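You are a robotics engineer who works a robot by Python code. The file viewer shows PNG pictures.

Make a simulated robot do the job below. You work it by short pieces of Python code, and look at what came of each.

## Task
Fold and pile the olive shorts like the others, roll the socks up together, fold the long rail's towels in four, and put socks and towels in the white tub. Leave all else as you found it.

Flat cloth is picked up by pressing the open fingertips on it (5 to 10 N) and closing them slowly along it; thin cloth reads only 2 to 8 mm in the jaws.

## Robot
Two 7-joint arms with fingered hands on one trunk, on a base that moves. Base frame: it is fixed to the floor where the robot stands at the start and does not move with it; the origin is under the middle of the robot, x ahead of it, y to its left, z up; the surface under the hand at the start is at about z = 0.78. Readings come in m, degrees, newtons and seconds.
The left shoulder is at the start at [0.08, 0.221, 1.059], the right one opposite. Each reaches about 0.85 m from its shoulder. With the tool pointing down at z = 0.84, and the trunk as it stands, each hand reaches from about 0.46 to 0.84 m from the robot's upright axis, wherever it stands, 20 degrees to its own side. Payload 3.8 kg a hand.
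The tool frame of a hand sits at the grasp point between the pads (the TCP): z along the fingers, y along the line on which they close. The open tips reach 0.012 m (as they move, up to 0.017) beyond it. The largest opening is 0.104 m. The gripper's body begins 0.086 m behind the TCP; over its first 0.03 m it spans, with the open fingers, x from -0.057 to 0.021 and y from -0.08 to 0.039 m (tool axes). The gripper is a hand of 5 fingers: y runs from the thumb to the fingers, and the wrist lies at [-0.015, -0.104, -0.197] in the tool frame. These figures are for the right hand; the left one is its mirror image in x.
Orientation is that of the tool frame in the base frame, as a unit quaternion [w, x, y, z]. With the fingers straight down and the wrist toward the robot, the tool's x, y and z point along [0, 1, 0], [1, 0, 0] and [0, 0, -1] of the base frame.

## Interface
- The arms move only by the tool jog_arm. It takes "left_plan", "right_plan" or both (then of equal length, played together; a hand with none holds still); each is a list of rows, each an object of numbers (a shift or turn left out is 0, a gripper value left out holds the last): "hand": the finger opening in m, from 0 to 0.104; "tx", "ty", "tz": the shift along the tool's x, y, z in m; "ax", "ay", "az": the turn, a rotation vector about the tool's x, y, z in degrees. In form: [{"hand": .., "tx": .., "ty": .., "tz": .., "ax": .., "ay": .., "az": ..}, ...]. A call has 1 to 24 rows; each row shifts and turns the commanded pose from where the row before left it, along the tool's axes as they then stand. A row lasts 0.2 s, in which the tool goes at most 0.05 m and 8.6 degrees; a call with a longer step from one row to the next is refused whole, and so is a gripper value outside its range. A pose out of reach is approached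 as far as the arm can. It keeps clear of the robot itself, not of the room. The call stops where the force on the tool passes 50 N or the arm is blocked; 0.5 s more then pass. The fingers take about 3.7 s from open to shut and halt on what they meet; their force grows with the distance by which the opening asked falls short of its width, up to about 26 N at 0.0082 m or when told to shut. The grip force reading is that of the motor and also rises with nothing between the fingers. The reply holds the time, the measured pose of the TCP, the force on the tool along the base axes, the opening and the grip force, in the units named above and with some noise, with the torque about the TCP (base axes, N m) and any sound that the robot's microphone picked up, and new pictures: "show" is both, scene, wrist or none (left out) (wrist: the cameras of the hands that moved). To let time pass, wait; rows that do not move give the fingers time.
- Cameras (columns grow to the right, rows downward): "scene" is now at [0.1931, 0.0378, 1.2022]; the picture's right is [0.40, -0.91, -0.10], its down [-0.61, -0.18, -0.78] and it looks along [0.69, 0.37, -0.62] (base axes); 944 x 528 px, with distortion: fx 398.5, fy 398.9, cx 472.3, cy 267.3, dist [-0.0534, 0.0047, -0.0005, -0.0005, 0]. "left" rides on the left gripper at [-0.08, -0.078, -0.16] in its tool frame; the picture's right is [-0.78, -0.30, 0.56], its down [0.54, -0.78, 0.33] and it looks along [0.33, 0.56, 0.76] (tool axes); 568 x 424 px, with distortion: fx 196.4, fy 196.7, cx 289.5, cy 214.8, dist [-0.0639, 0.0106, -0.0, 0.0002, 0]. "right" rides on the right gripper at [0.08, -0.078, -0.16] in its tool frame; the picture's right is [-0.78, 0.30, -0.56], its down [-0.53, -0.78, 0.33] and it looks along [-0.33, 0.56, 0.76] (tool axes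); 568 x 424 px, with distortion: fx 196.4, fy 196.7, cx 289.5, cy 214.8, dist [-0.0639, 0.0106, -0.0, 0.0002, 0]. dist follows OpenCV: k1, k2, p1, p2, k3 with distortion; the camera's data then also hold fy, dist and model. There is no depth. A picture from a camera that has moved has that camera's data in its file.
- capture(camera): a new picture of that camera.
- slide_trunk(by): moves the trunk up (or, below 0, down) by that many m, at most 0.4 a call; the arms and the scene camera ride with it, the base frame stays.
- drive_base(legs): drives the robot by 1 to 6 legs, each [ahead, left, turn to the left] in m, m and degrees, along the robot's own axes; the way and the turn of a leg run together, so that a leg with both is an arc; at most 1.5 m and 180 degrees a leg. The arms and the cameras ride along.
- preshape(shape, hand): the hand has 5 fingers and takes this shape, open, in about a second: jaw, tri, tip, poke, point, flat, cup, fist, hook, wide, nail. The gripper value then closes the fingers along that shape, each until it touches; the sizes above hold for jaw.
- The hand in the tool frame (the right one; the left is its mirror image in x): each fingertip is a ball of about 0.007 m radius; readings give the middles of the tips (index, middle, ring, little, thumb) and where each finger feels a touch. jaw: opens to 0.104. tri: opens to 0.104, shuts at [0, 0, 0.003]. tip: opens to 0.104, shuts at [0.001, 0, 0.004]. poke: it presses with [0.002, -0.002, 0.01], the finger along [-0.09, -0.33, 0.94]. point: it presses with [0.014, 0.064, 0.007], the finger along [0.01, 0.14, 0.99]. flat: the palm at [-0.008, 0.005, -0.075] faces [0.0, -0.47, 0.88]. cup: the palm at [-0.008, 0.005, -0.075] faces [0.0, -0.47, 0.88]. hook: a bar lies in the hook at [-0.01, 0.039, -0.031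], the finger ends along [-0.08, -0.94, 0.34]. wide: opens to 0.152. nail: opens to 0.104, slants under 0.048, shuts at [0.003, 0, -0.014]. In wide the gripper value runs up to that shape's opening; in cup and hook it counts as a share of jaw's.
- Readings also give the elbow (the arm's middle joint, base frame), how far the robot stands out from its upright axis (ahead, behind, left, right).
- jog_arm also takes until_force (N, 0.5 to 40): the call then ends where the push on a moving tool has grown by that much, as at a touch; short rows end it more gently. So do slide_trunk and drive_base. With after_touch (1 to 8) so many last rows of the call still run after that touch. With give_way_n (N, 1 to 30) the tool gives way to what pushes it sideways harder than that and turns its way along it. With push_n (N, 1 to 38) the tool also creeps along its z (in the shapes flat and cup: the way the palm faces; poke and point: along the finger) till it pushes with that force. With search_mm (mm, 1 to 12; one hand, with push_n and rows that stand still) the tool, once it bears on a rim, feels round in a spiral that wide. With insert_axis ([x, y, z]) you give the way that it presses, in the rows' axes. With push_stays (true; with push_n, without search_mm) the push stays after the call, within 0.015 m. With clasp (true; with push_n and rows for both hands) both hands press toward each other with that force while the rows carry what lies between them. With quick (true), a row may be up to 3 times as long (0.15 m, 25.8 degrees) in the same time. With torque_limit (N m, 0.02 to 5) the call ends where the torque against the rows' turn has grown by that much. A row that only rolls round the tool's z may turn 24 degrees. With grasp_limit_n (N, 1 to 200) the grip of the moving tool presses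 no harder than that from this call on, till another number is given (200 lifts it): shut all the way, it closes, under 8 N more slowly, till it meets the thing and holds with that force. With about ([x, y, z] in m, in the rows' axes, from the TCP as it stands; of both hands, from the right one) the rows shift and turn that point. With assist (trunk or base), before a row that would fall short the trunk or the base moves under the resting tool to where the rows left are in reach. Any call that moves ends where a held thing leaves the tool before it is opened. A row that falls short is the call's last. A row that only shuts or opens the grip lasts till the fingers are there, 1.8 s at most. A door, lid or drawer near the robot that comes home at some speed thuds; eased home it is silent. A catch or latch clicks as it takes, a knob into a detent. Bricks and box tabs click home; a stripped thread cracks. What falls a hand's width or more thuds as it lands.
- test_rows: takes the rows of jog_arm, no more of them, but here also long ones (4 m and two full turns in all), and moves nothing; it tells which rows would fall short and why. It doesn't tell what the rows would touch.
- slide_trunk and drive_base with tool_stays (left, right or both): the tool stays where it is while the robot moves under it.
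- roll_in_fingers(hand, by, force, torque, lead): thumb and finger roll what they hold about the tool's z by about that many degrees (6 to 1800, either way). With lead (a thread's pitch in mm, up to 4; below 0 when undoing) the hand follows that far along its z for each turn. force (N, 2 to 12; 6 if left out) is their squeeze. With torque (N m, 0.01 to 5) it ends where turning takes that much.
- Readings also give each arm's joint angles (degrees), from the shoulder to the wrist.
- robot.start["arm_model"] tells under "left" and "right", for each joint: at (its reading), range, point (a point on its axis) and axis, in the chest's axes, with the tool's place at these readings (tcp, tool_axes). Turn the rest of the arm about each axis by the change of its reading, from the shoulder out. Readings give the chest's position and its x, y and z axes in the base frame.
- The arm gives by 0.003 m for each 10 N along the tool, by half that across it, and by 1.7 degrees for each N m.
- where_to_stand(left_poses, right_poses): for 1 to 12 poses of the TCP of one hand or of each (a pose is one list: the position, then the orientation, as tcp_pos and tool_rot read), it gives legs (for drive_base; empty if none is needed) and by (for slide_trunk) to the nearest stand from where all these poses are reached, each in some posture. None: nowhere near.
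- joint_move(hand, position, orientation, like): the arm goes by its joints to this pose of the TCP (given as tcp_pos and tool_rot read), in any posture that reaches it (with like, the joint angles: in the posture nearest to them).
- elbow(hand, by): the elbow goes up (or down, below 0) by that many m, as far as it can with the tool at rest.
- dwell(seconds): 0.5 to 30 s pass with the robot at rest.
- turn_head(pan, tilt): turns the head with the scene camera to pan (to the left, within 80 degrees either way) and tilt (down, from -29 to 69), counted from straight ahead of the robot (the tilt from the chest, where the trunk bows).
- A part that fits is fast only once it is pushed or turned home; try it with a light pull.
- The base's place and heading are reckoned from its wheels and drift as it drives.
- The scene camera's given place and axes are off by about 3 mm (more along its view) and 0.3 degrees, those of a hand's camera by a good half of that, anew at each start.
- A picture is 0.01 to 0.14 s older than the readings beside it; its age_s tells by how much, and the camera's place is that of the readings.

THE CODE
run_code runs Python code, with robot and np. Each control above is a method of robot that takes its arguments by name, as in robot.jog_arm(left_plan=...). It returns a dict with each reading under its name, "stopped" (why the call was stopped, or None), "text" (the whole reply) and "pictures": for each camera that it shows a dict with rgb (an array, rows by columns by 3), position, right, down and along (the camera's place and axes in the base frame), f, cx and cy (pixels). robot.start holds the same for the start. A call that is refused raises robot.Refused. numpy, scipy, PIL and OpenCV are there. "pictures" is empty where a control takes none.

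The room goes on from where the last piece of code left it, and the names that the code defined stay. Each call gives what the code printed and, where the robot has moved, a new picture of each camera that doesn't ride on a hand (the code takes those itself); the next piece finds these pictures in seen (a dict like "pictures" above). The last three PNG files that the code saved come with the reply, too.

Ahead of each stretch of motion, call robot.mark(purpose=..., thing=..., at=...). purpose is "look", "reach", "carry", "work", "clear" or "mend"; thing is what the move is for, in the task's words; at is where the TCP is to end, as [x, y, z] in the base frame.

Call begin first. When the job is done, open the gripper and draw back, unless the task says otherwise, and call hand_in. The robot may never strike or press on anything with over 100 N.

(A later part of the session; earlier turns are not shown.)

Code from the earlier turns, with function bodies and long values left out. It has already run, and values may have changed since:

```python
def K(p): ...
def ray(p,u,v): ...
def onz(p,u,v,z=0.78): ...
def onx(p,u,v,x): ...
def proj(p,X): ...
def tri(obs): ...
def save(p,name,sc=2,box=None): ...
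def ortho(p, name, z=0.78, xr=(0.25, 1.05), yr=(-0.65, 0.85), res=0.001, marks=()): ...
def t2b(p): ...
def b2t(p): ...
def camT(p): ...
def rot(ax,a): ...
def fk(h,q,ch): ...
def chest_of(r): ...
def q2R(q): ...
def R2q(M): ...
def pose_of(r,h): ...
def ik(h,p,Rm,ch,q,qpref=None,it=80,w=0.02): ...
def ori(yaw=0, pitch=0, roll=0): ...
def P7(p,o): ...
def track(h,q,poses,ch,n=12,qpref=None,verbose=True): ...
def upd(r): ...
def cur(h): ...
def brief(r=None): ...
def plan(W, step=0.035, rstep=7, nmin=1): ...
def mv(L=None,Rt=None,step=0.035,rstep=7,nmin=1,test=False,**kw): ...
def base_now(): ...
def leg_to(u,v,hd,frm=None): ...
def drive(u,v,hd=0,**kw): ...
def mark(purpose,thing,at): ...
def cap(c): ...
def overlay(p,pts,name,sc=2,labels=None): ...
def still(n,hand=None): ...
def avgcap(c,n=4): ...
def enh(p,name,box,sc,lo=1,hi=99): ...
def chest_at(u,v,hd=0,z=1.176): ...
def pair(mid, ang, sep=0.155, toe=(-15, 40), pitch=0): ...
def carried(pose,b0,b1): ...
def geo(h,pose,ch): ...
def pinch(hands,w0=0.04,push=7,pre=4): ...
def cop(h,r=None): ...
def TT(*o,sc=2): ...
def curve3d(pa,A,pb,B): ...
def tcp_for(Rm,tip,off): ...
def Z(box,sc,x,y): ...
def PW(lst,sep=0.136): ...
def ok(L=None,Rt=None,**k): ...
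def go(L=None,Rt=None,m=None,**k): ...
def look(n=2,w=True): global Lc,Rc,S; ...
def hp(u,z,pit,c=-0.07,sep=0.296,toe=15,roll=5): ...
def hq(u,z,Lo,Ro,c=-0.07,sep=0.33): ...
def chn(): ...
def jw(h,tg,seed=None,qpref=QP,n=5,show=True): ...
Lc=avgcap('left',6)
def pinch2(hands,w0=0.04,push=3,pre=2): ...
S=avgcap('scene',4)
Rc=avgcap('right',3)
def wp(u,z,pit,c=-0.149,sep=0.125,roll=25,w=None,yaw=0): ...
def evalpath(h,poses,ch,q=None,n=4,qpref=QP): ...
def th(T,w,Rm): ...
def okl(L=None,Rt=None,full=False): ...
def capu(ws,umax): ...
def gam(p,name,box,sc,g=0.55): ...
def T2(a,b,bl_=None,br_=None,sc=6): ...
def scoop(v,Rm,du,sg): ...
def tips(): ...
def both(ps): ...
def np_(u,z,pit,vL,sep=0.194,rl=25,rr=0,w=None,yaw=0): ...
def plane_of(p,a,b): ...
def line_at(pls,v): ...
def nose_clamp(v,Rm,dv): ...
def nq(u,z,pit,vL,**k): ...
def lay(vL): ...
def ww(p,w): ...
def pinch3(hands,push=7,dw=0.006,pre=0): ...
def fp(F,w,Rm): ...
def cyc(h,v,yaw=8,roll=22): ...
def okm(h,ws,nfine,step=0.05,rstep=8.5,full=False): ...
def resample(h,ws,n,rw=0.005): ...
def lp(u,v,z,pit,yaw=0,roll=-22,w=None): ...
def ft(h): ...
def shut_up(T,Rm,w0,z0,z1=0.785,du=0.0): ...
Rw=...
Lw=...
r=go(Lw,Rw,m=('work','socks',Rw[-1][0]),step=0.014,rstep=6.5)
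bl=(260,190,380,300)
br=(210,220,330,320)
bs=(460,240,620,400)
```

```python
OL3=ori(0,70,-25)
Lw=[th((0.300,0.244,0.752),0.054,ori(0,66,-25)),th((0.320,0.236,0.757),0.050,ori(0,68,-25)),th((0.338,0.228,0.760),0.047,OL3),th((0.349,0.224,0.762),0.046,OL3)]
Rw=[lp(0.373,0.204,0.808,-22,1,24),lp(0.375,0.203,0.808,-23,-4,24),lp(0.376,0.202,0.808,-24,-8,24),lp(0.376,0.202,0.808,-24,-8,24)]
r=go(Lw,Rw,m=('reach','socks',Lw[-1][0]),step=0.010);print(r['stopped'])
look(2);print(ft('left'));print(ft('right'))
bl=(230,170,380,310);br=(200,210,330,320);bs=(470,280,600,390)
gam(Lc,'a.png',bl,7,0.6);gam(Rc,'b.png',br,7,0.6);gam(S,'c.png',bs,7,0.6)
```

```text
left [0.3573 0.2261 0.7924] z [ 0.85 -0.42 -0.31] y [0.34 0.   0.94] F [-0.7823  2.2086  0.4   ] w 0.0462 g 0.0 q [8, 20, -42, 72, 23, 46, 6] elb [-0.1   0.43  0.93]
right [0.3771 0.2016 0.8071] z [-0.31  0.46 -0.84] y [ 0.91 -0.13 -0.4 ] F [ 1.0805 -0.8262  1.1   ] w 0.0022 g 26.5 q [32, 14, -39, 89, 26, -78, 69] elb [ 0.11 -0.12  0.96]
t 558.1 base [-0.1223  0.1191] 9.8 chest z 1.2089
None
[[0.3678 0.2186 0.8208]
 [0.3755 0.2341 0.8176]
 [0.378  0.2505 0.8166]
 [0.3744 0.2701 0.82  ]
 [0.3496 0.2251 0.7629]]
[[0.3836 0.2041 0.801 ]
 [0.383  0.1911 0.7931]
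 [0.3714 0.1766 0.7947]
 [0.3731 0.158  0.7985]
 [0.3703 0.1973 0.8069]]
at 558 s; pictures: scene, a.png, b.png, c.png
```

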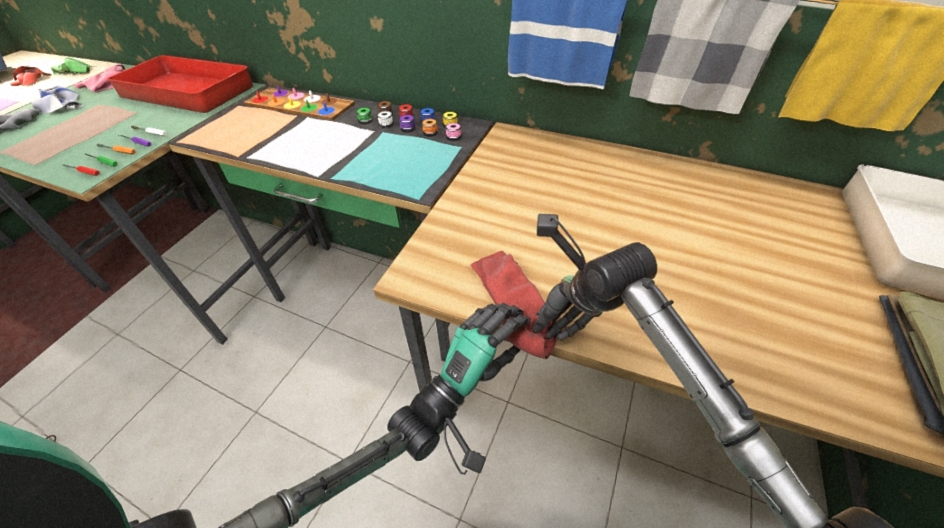

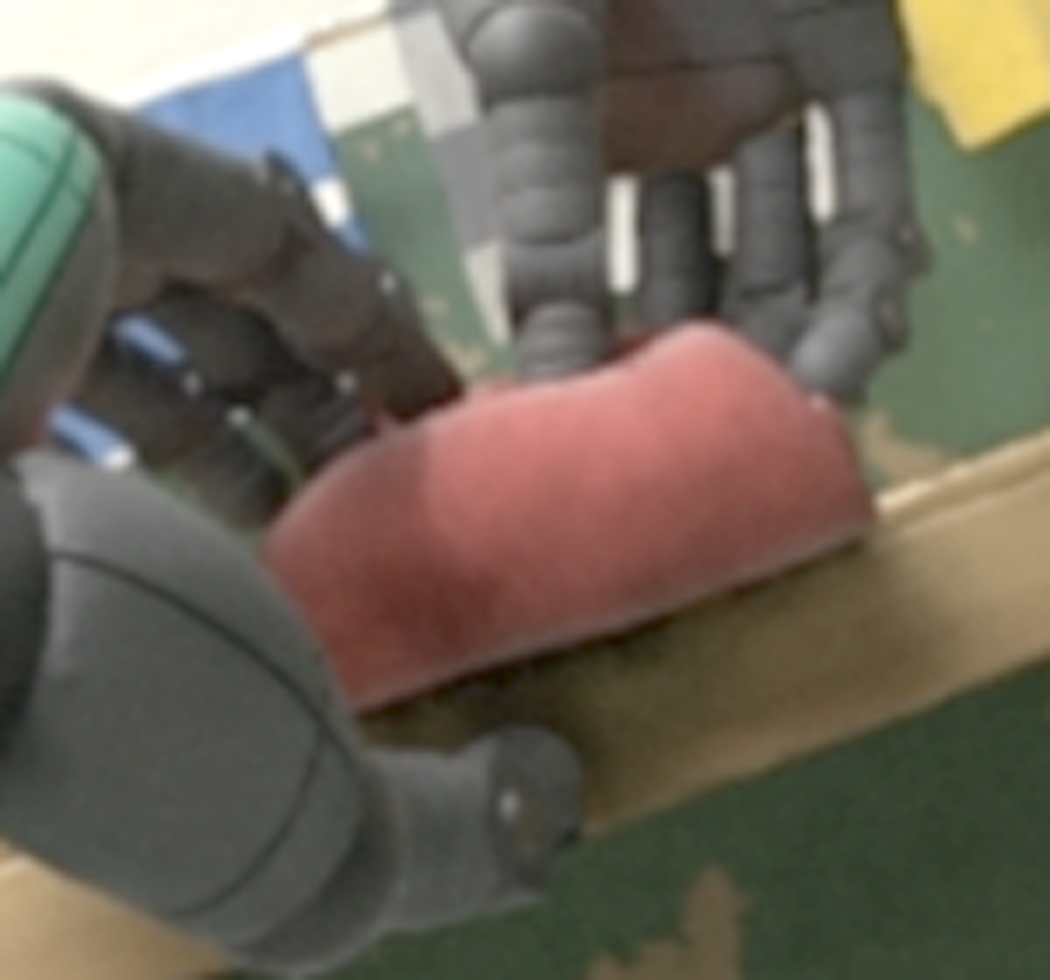

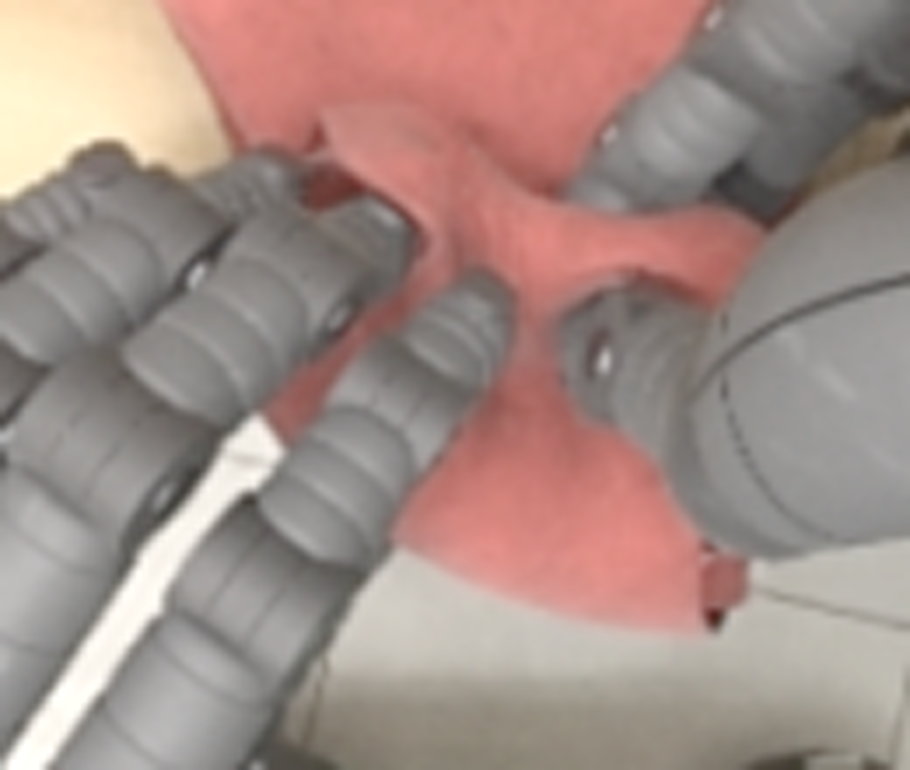

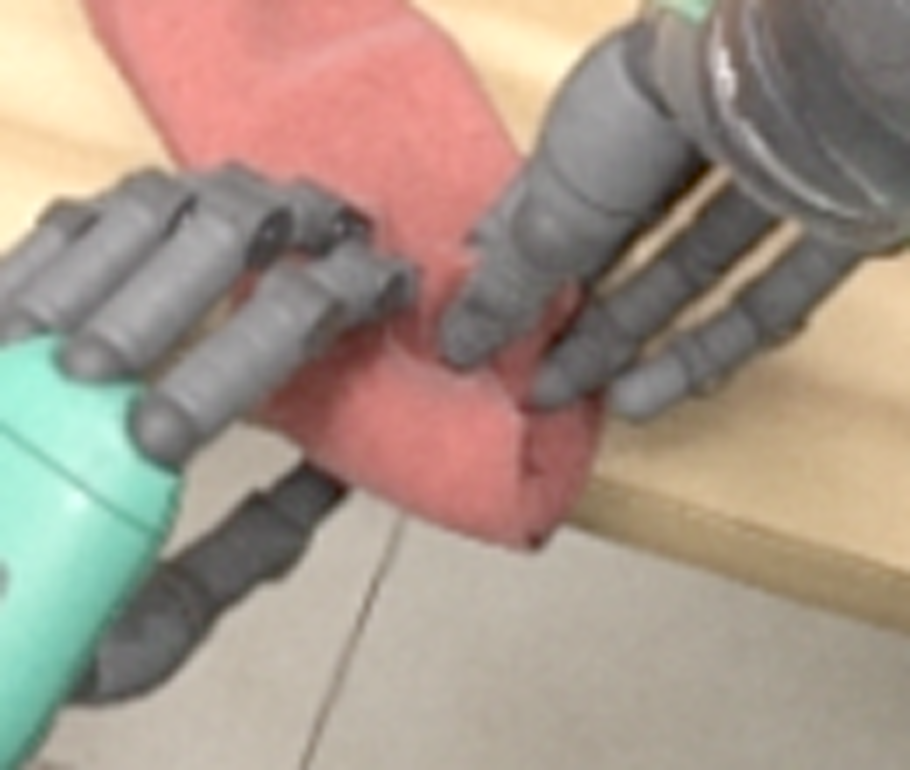

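```python
b=shut_up((0.349,0.224),OL3,0.046,0.762,0.783,0.001)
r=go(b,None,m=('reach','socks',b[-1][0]))
print(r['stopped'])
look(2);print(ft('left'));tips()
gam(Lc,'a.png',bl,7,0.6);gam(Rc,'b.png',br,7,0.6);gam(S,'c.png',bs,7,0.6)
```

```text
left [0.3501 0.2258 0.7915] z [ 0.85 -0.42 -0.31] y [ 0.34 -0.01  0.94] F [1.4956 3.1785 1.7   ] w 0.0126 g 25.7 q [7, 20, -41, 74, 23, 46, 5] elb [-0.11  0.43  0.93]
right [0.3767 0.2015 0.8073] z [-0.31  0.46 -0.84] y [ 0.91 -0.13 -0.4 ] F [-0.0206 -0.6321  1.5   ] w 0.002 g 26.1 q [32, 14, -39, 89, 26, -78, 69] elb [ 0.11 -0.12  0.96]
t 561.9 base [-0.1223  0.1191] 9.8 chest z 1.2089
None
[[0.3559 0.218  0.8064]
 [0.3626 0.2346 0.8032]
 [0.3666 0.2508 0.7983]
 [0.3606 0.2698 0.8002]
 [0.3483 0.2234 0.7856]]
left_fingertips: [[-0.0068, 0.016, 0.0036], [0.0114, 0.0152, 0.0034], [0.0283, 0.0119, 0.0015], [0.0429, 0.0115, -0.0122], [-0.0021, -0.0062, 0.0013]]
right_fingertips: [[0.0018, 0.008, 0.0042], [-0.0128, 0.0124, 0.0051], [-0.0283, 0.0031, 0.0007], [-0.0428, 0.0055, -0.0115], [-0.0059, -0.0055, 0.0003]]
at 563 s; pictures: scene, a.png, b.png, c.png
```

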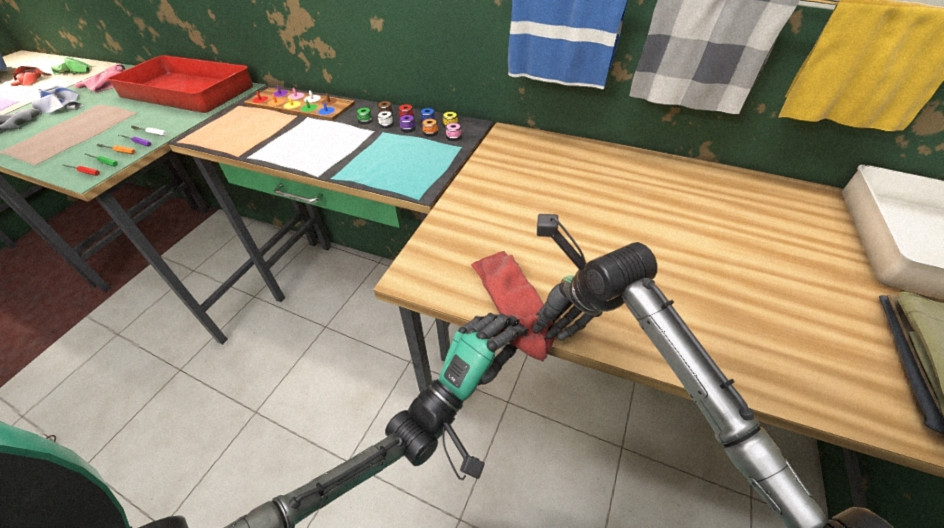

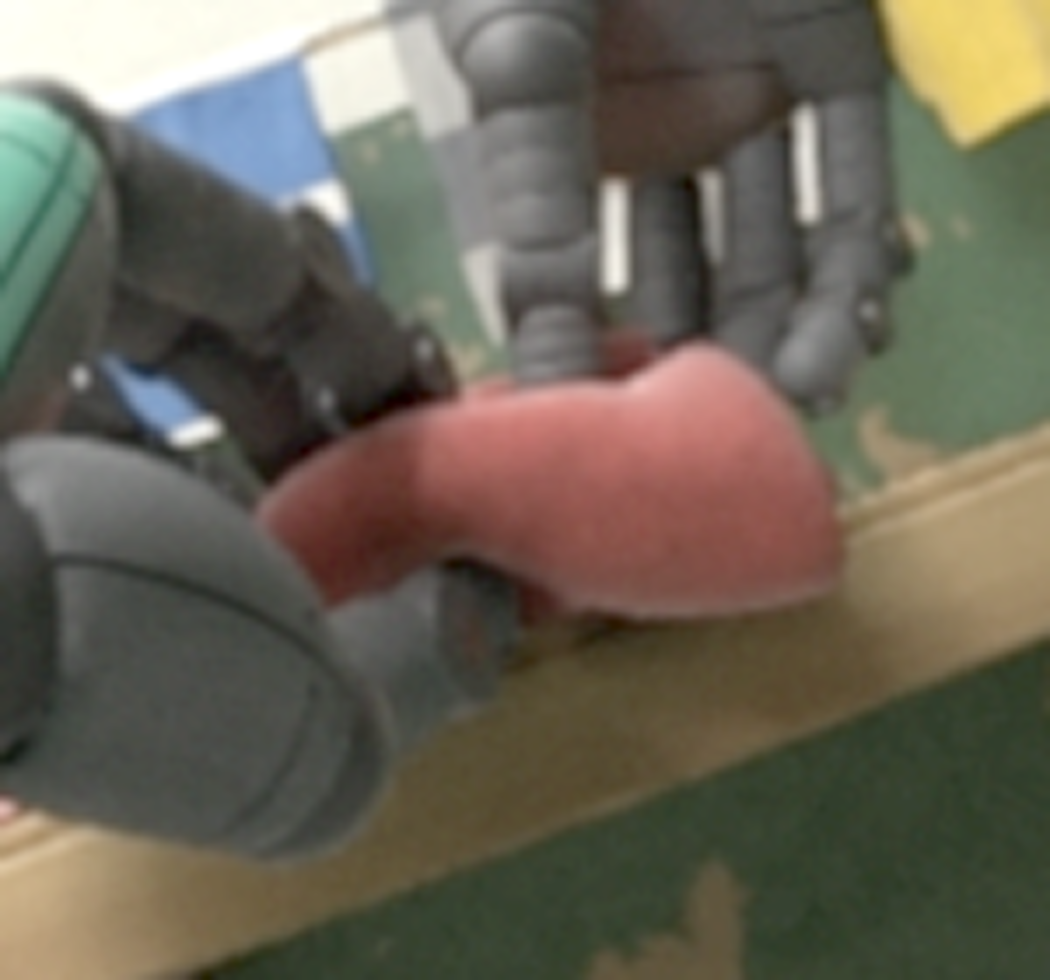

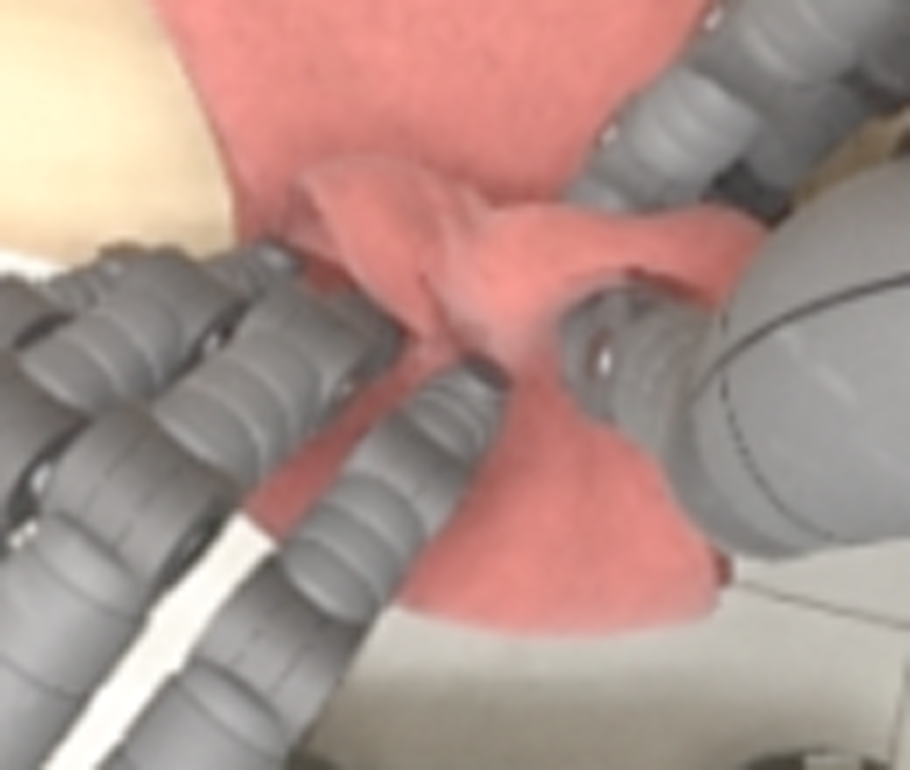

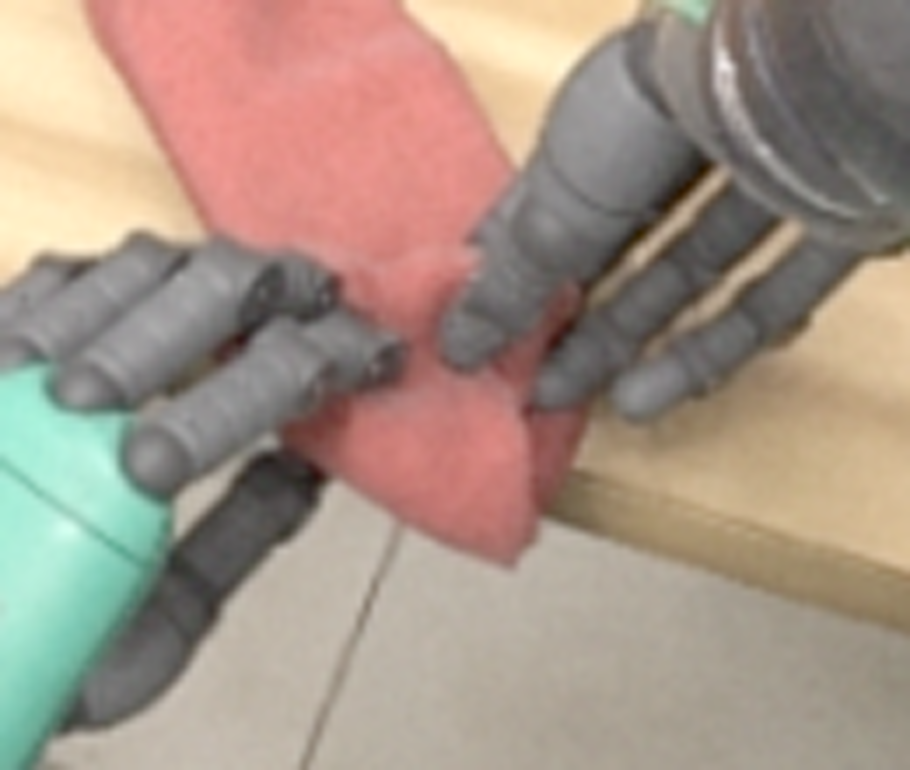

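```python
mark('clear','socks',(0.32,0.08,0.84))
r=upd(robot.jog_arm(right_plan=[dict(hand=0.022,ty=0.005,tz=-0.004)]+still(1,0.022)));print(r['stopped']);tips()
pl,Rl=cur('left');pr,Rr=cur('right')
Rw=[(pr+np.array([0.010,-0.016,0.04]),Rr,0.03),lp(0.385,0.15,0.868,-8,-4,24,0.04),lp(0.355,0.12,0.865,12,0,24,0.05),lp(0.32,0.10,0.84,30,0,24,0.056)]
Lw=[(pl,Rl),(pl+np.array([-0.012,0.004,0.003]),ori(-4,69,-25)),lp(0.312,0.24,0.797,64,-13,-24),lp(0.285,0.252,0.798,58,-22,-23)]
r=go(Lw,Rw,m=('work','socks',Lw[-1][0]),step=0.02,rstep=5);print(r['stopped'])
look(2);tips();print(ft('left'))
ortho(S,'o.png',0.785,(0.24,0.58),(0.08,0.42),0.0004);
```

```text
None
left_fingertips: [[-0.0068, 0.016, 0.0036], [0.0114, 0.0152, 0.0034], [0.0285, 0.0111, 0.0017], [0.0429, 0.0115, -0.0122], [-0.0021, -0.0046, 0.001]]
left_touch: [[-0.0101, 0.0213, 0.0087], -, -, -, -]
right_fingertips: [[0.0057, 0.0191, 0.004], [-0.0112, 0.0185, 0.0041], [-0.0277, 0.0177, -0.0001], [-0.0421, 0.019, -0.0114], [0.0015, -0.0182, 0.0034]]
right_touch: [-, -, -, -, [0.0034, -0.0222, 0.0119]]
left [0.2855 0.2522 0.7976] z [ 0.58 -0.66 -0.49] y [ 0.5  -0.19  0.85] F [ 1.3195  0.6847 -0.4   ] w 0.0118 g 25.9 q [11, 45, -52, 89, 19, 38, 28] elb [-0.12  0.53  0.99]
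right [0.3199 0.1009 0.8403] z [ 0.46  0.41 -0.79] y [0.87 0.   0.5 ] F [ 0.0694  0.1876 -1.5   ] w 0.0552 g 0.0 q [-7, 37, -36, 124, -37, -40, 86] elb [-0.05 -0.26  0.96]
t 568.0 base [-0.1223  0.1191] 9.8 chest z 1.2088
None
left_fingertips: [[-0.0068, 0.016, 0.0036], [0.0111, 0.0136, 0.003], [0.0271, 0.0096, 0.0009], [0.0431, 0.0102, -0.0123], [-0.0024, -0.0059, 0.0006]]
right_fingertips: [[0.0058, 0.0352, 0.0038], [-0.0108, 0.035, 0.0041], [-0.0284, 0.0351, -0.0005], [-0.0416, 0.0384, -0.0128], [0.0001, -0.0364, 0.0028]]
[[0.2911 0.2418 0.8108]
 [0.3012 0.2557 0.8053]
 [0.3084 0.2695 0.7995]
 [0.3115 0.2897 0.803 ]
 [0.2814 0.2512 0.7928]]
at 568 s; pictures: scene, l.png, r.png, o.png
```

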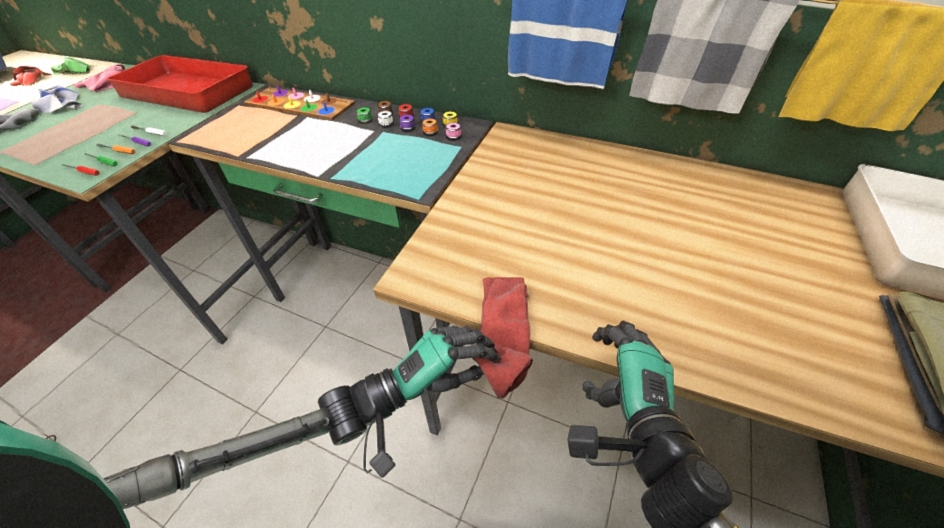

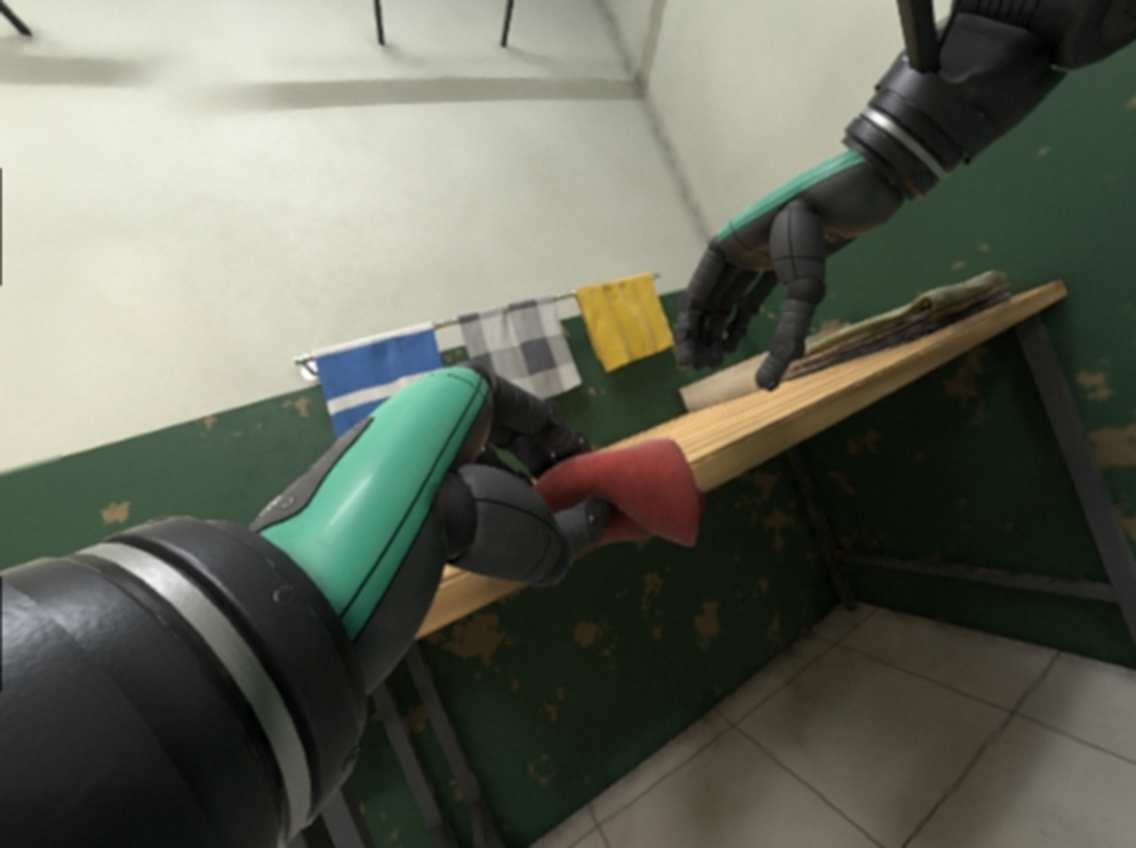

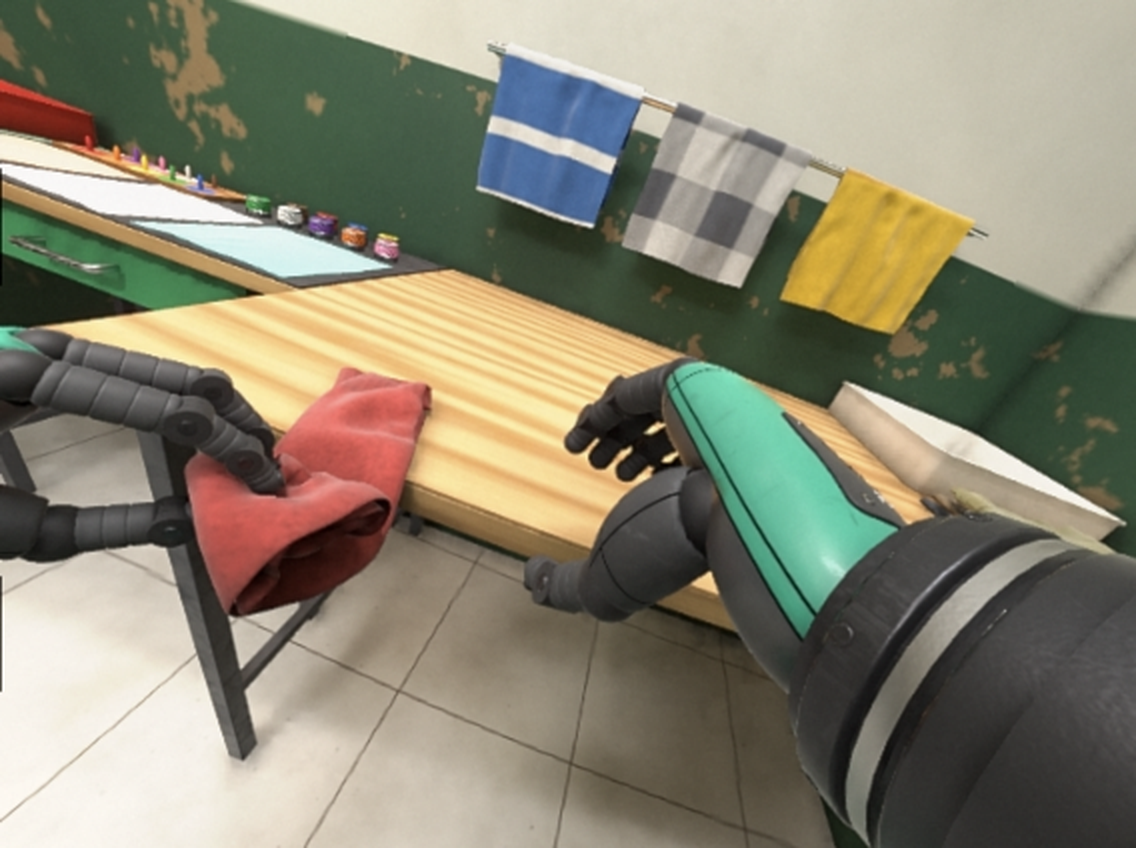

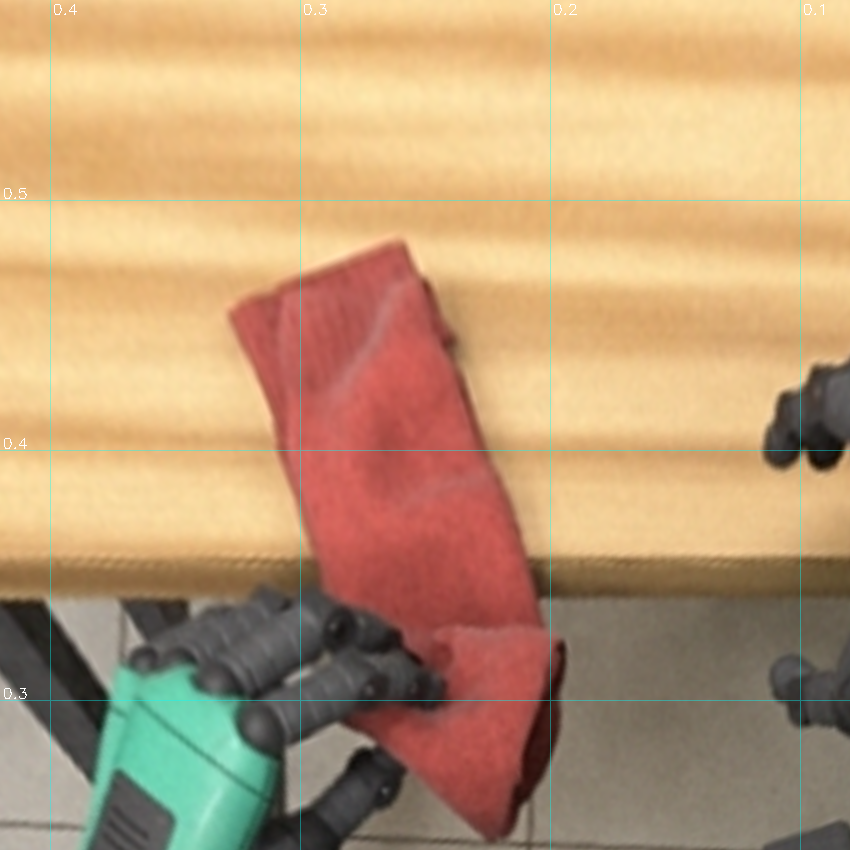

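```python
bs=(460,260,560,410)
gam(S,'c.png',bs,7,0.6);gam(Rc,'b.png',(70,170,230,320),7,0.6)
TT((Lc,693,545),(Rc,232,614))
TT((Rc,385,497),(S,531*2,360*2))
TT((Rc,188,465),(S,476*2,362*2))
```

```text
[0.2506 0.2251 0.7673] [[0.9, 0.4], [-0.0, -1.0]]
   [0.3114 0.1937 0.8037] [[-1.4, 0.7], [0.8, -0.6]]
   [0.2739 0.2688 0.8129] [[-2.5, 1.6], [0.8, -1.2]]
at 568 s; pictures: c.png, b.png
```

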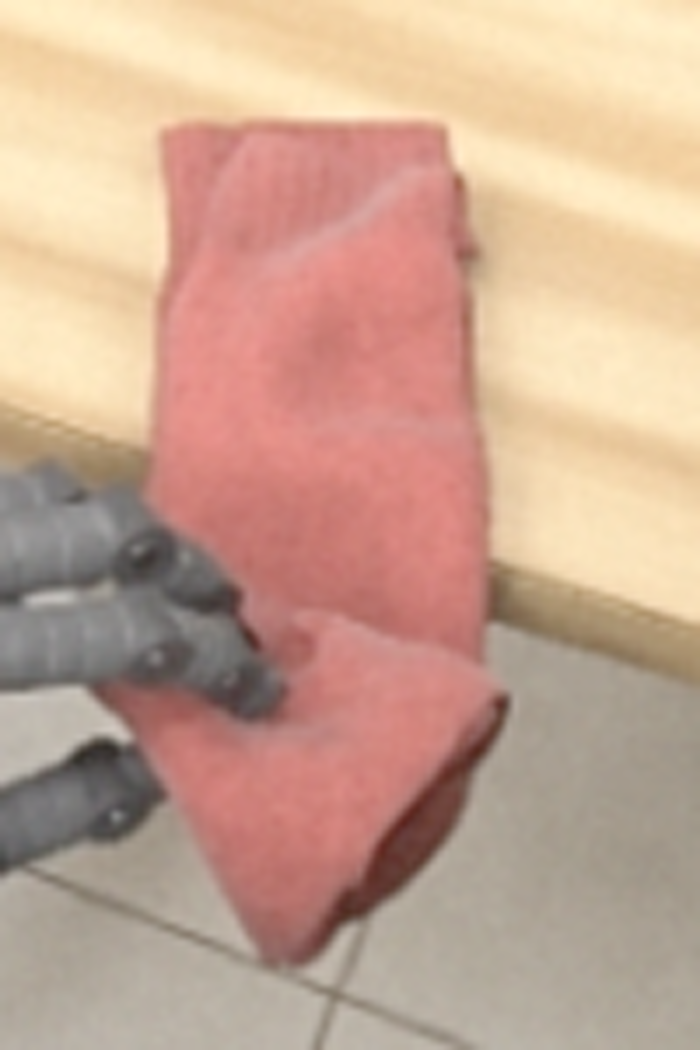

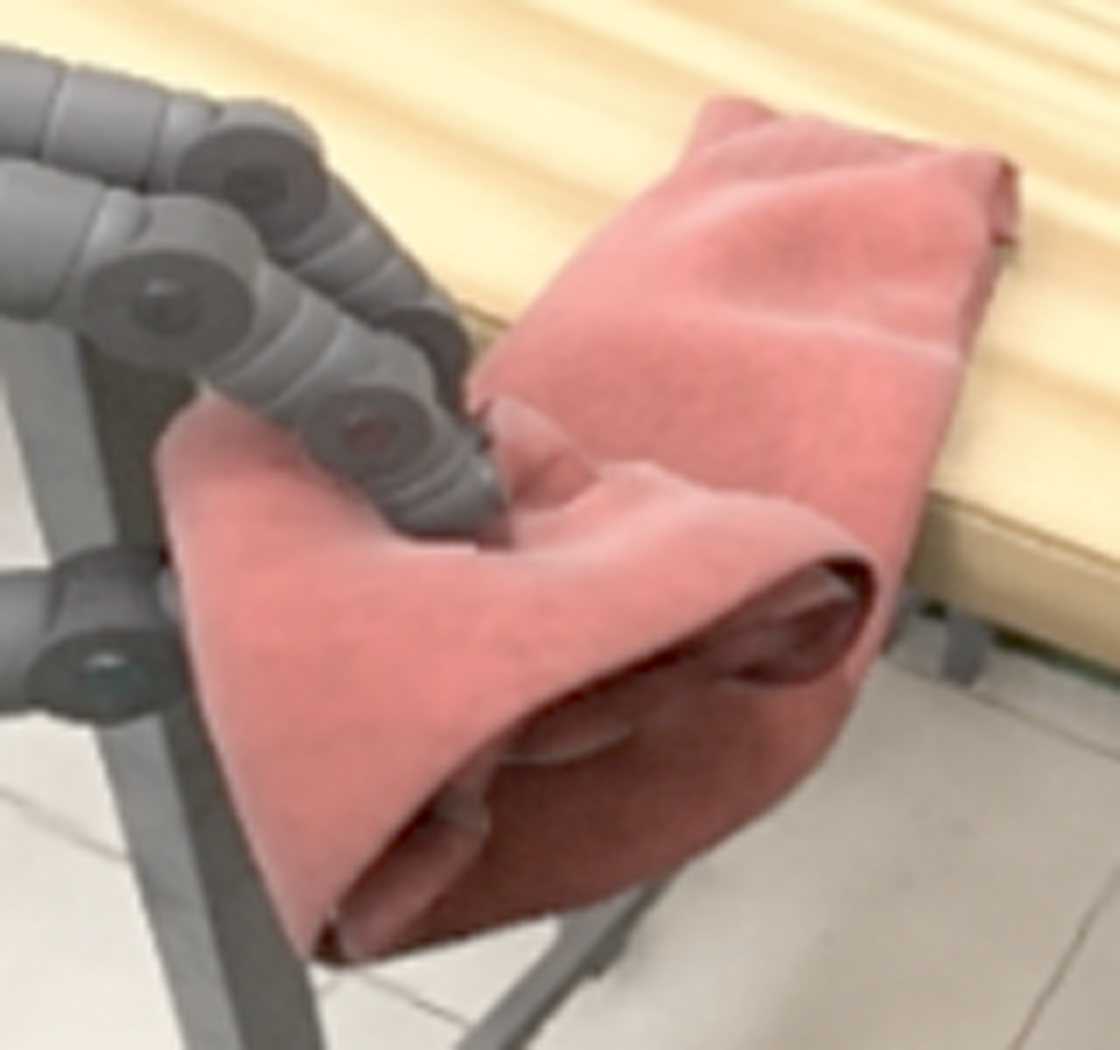

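```python
Lw=[lp(0.289,0.253,0.814,32,-12,-22),lp(0.317,0.257,0.832,-6,0,-22),lp(0.352,0.262,0.824,-36,8,-22),lp(0.371,0.264,0.810,-24,8,-24)]
Rw=[lp(0.305,0.11,0.82,42,0,24,0.058),lp(0.297,0.14,0.80,55,0,25,0.058),lp(0.295,0.18,0.788,62,0,25,0.058),lp(0.298,0.205,0.783,65,0,25,0.058)]
r=go(Lw,Rw,m=('work','socks',Lw[-1][0]),step=0.014,rstep=6.5);print(r['stopped'])
look(2);tips();print(ft('left'))
bs=(440,250,600,400);gam(S,'c.png',bs,6,0.6)
```

```text
left [0.3702 0.2633 0.8117] z [-0.31 -0.45 -0.84] y [ 0.91  0.13 -0.4 ] F [-0.4548 -0.3649  2.6   ] w 0.009 g 26.0 q [35, 20, -34, 85, 42, -78, 40] elb [0.02 0.45 0.98]
right [0.2976 0.2052 0.7827] z [ 0.82  0.42 -0.39] y [0.43 0.   0.9 ] F [-0.6565  0.2429 -1.5   ] w 0.0566 g 0.1 q [1, 15, -53, 81, -121, -55, 142] elb [-0.04 -0.15  0.92]
t 572.2 base [-0.1223  0.1191] 9.8 chest z 1.2086
None
left_fingertips: [[-0.0075, 0.014, 0.0038], [0.0121, 0.0141, 0.0027], [0.0274, 0.0085, -0.0003], [0.0437, 0.0098, -0.0119], [0.0001, -0.007, 0.002]]
right_fingertips: [[0.0058, 0.0354, 0.004], [-0.0109, 0.0362, 0.0032], [-0.0276, 0.0362, 0.0007], [-0.0427, 0.0388, -0.0134], [-0.0009, -0.0369, 0.0034]]
[[0.3838 0.2568 0.8056]
 [0.3786 0.2746 0.7993]
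 [0.3701 0.2887 0.7984]
 [0.3702 0.3085 0.8015]
 [0.3632 0.2616 0.8128]]
at 572 s; pictures: scene, l.png, r.png, c.png
```

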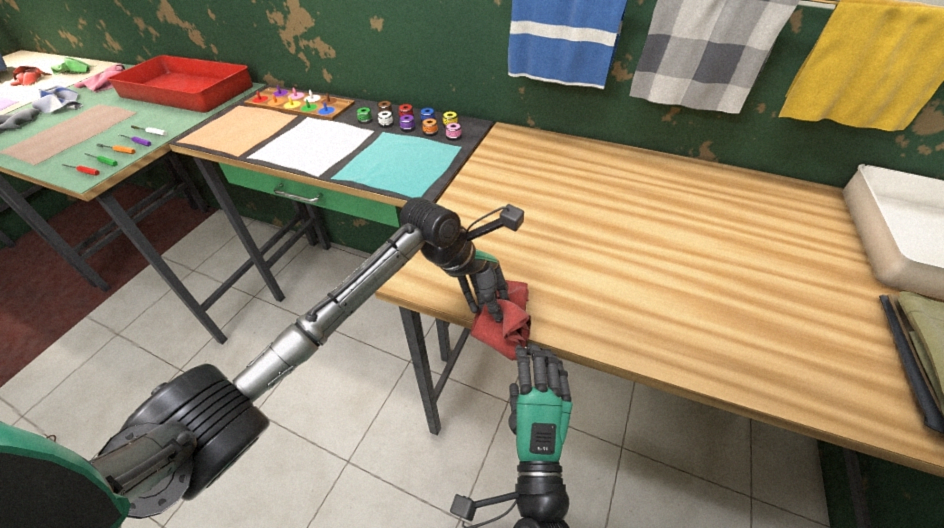

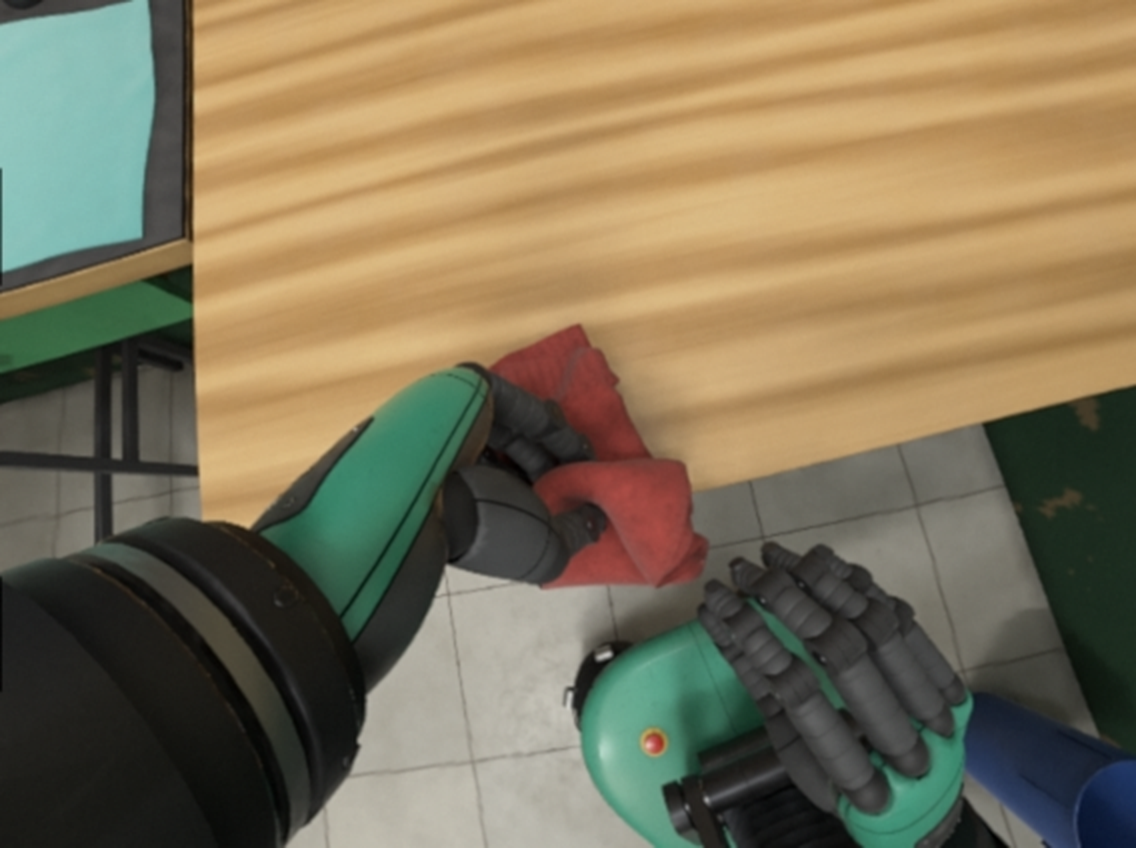

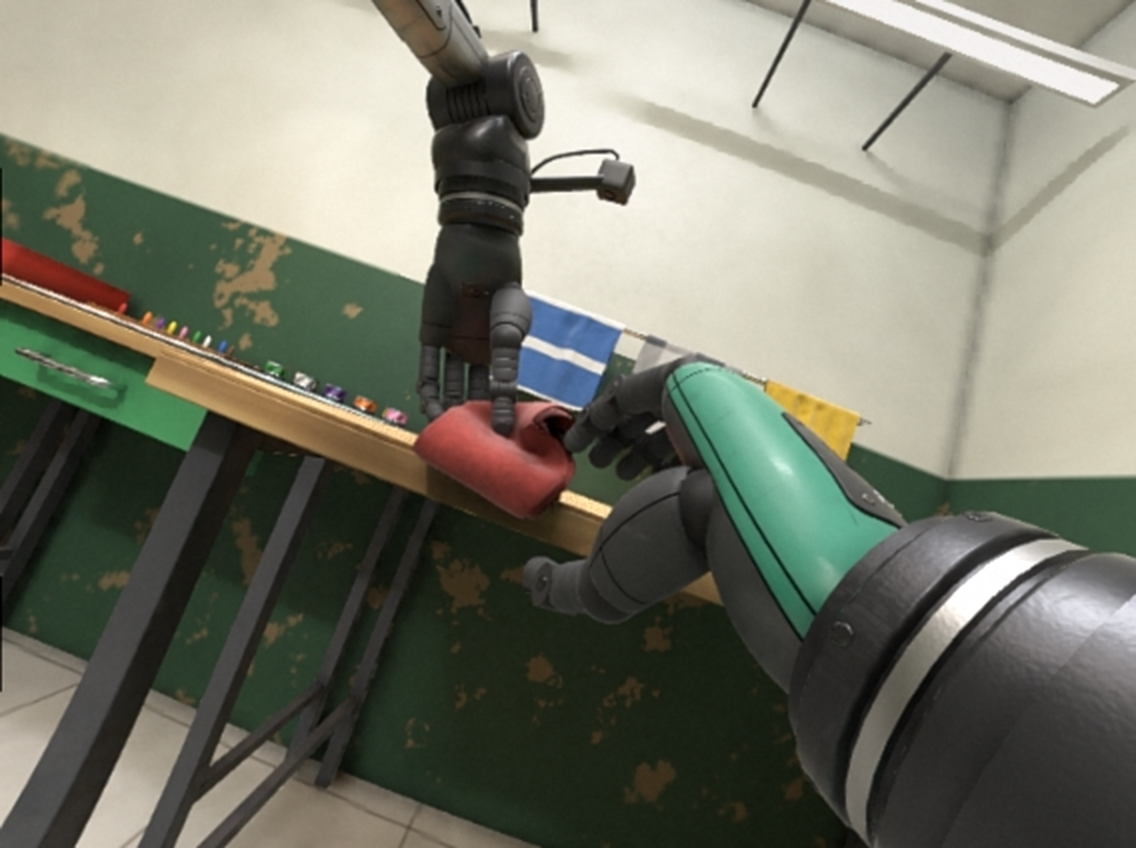

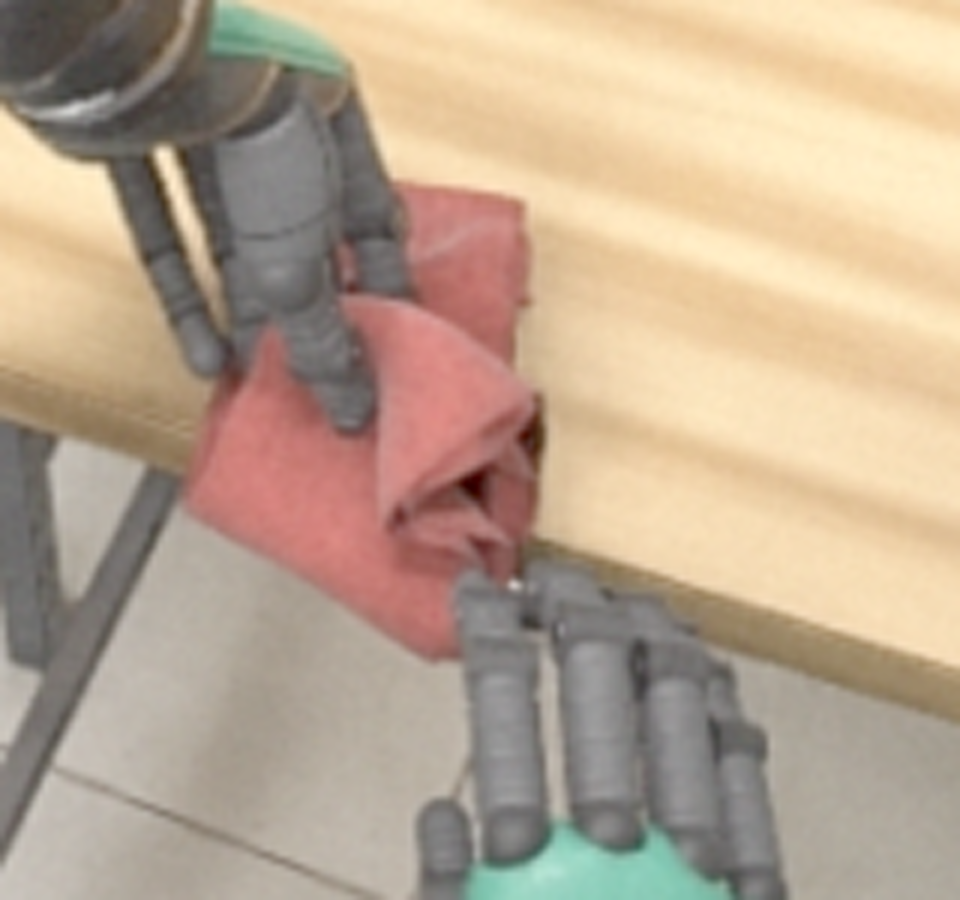

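```python
look(4)
bl=(240,150,380,310);br=(190,170,320,280);bs=(455,265,555,375)
gam(Lc,'a.png',bl,7,0.6);gam(Rc,'b.png',br,8,0.6);gam(S,'c.png',bs,9,0.6)
```

```text
at 572 s; pictures: a.png, b.png, c.png
```

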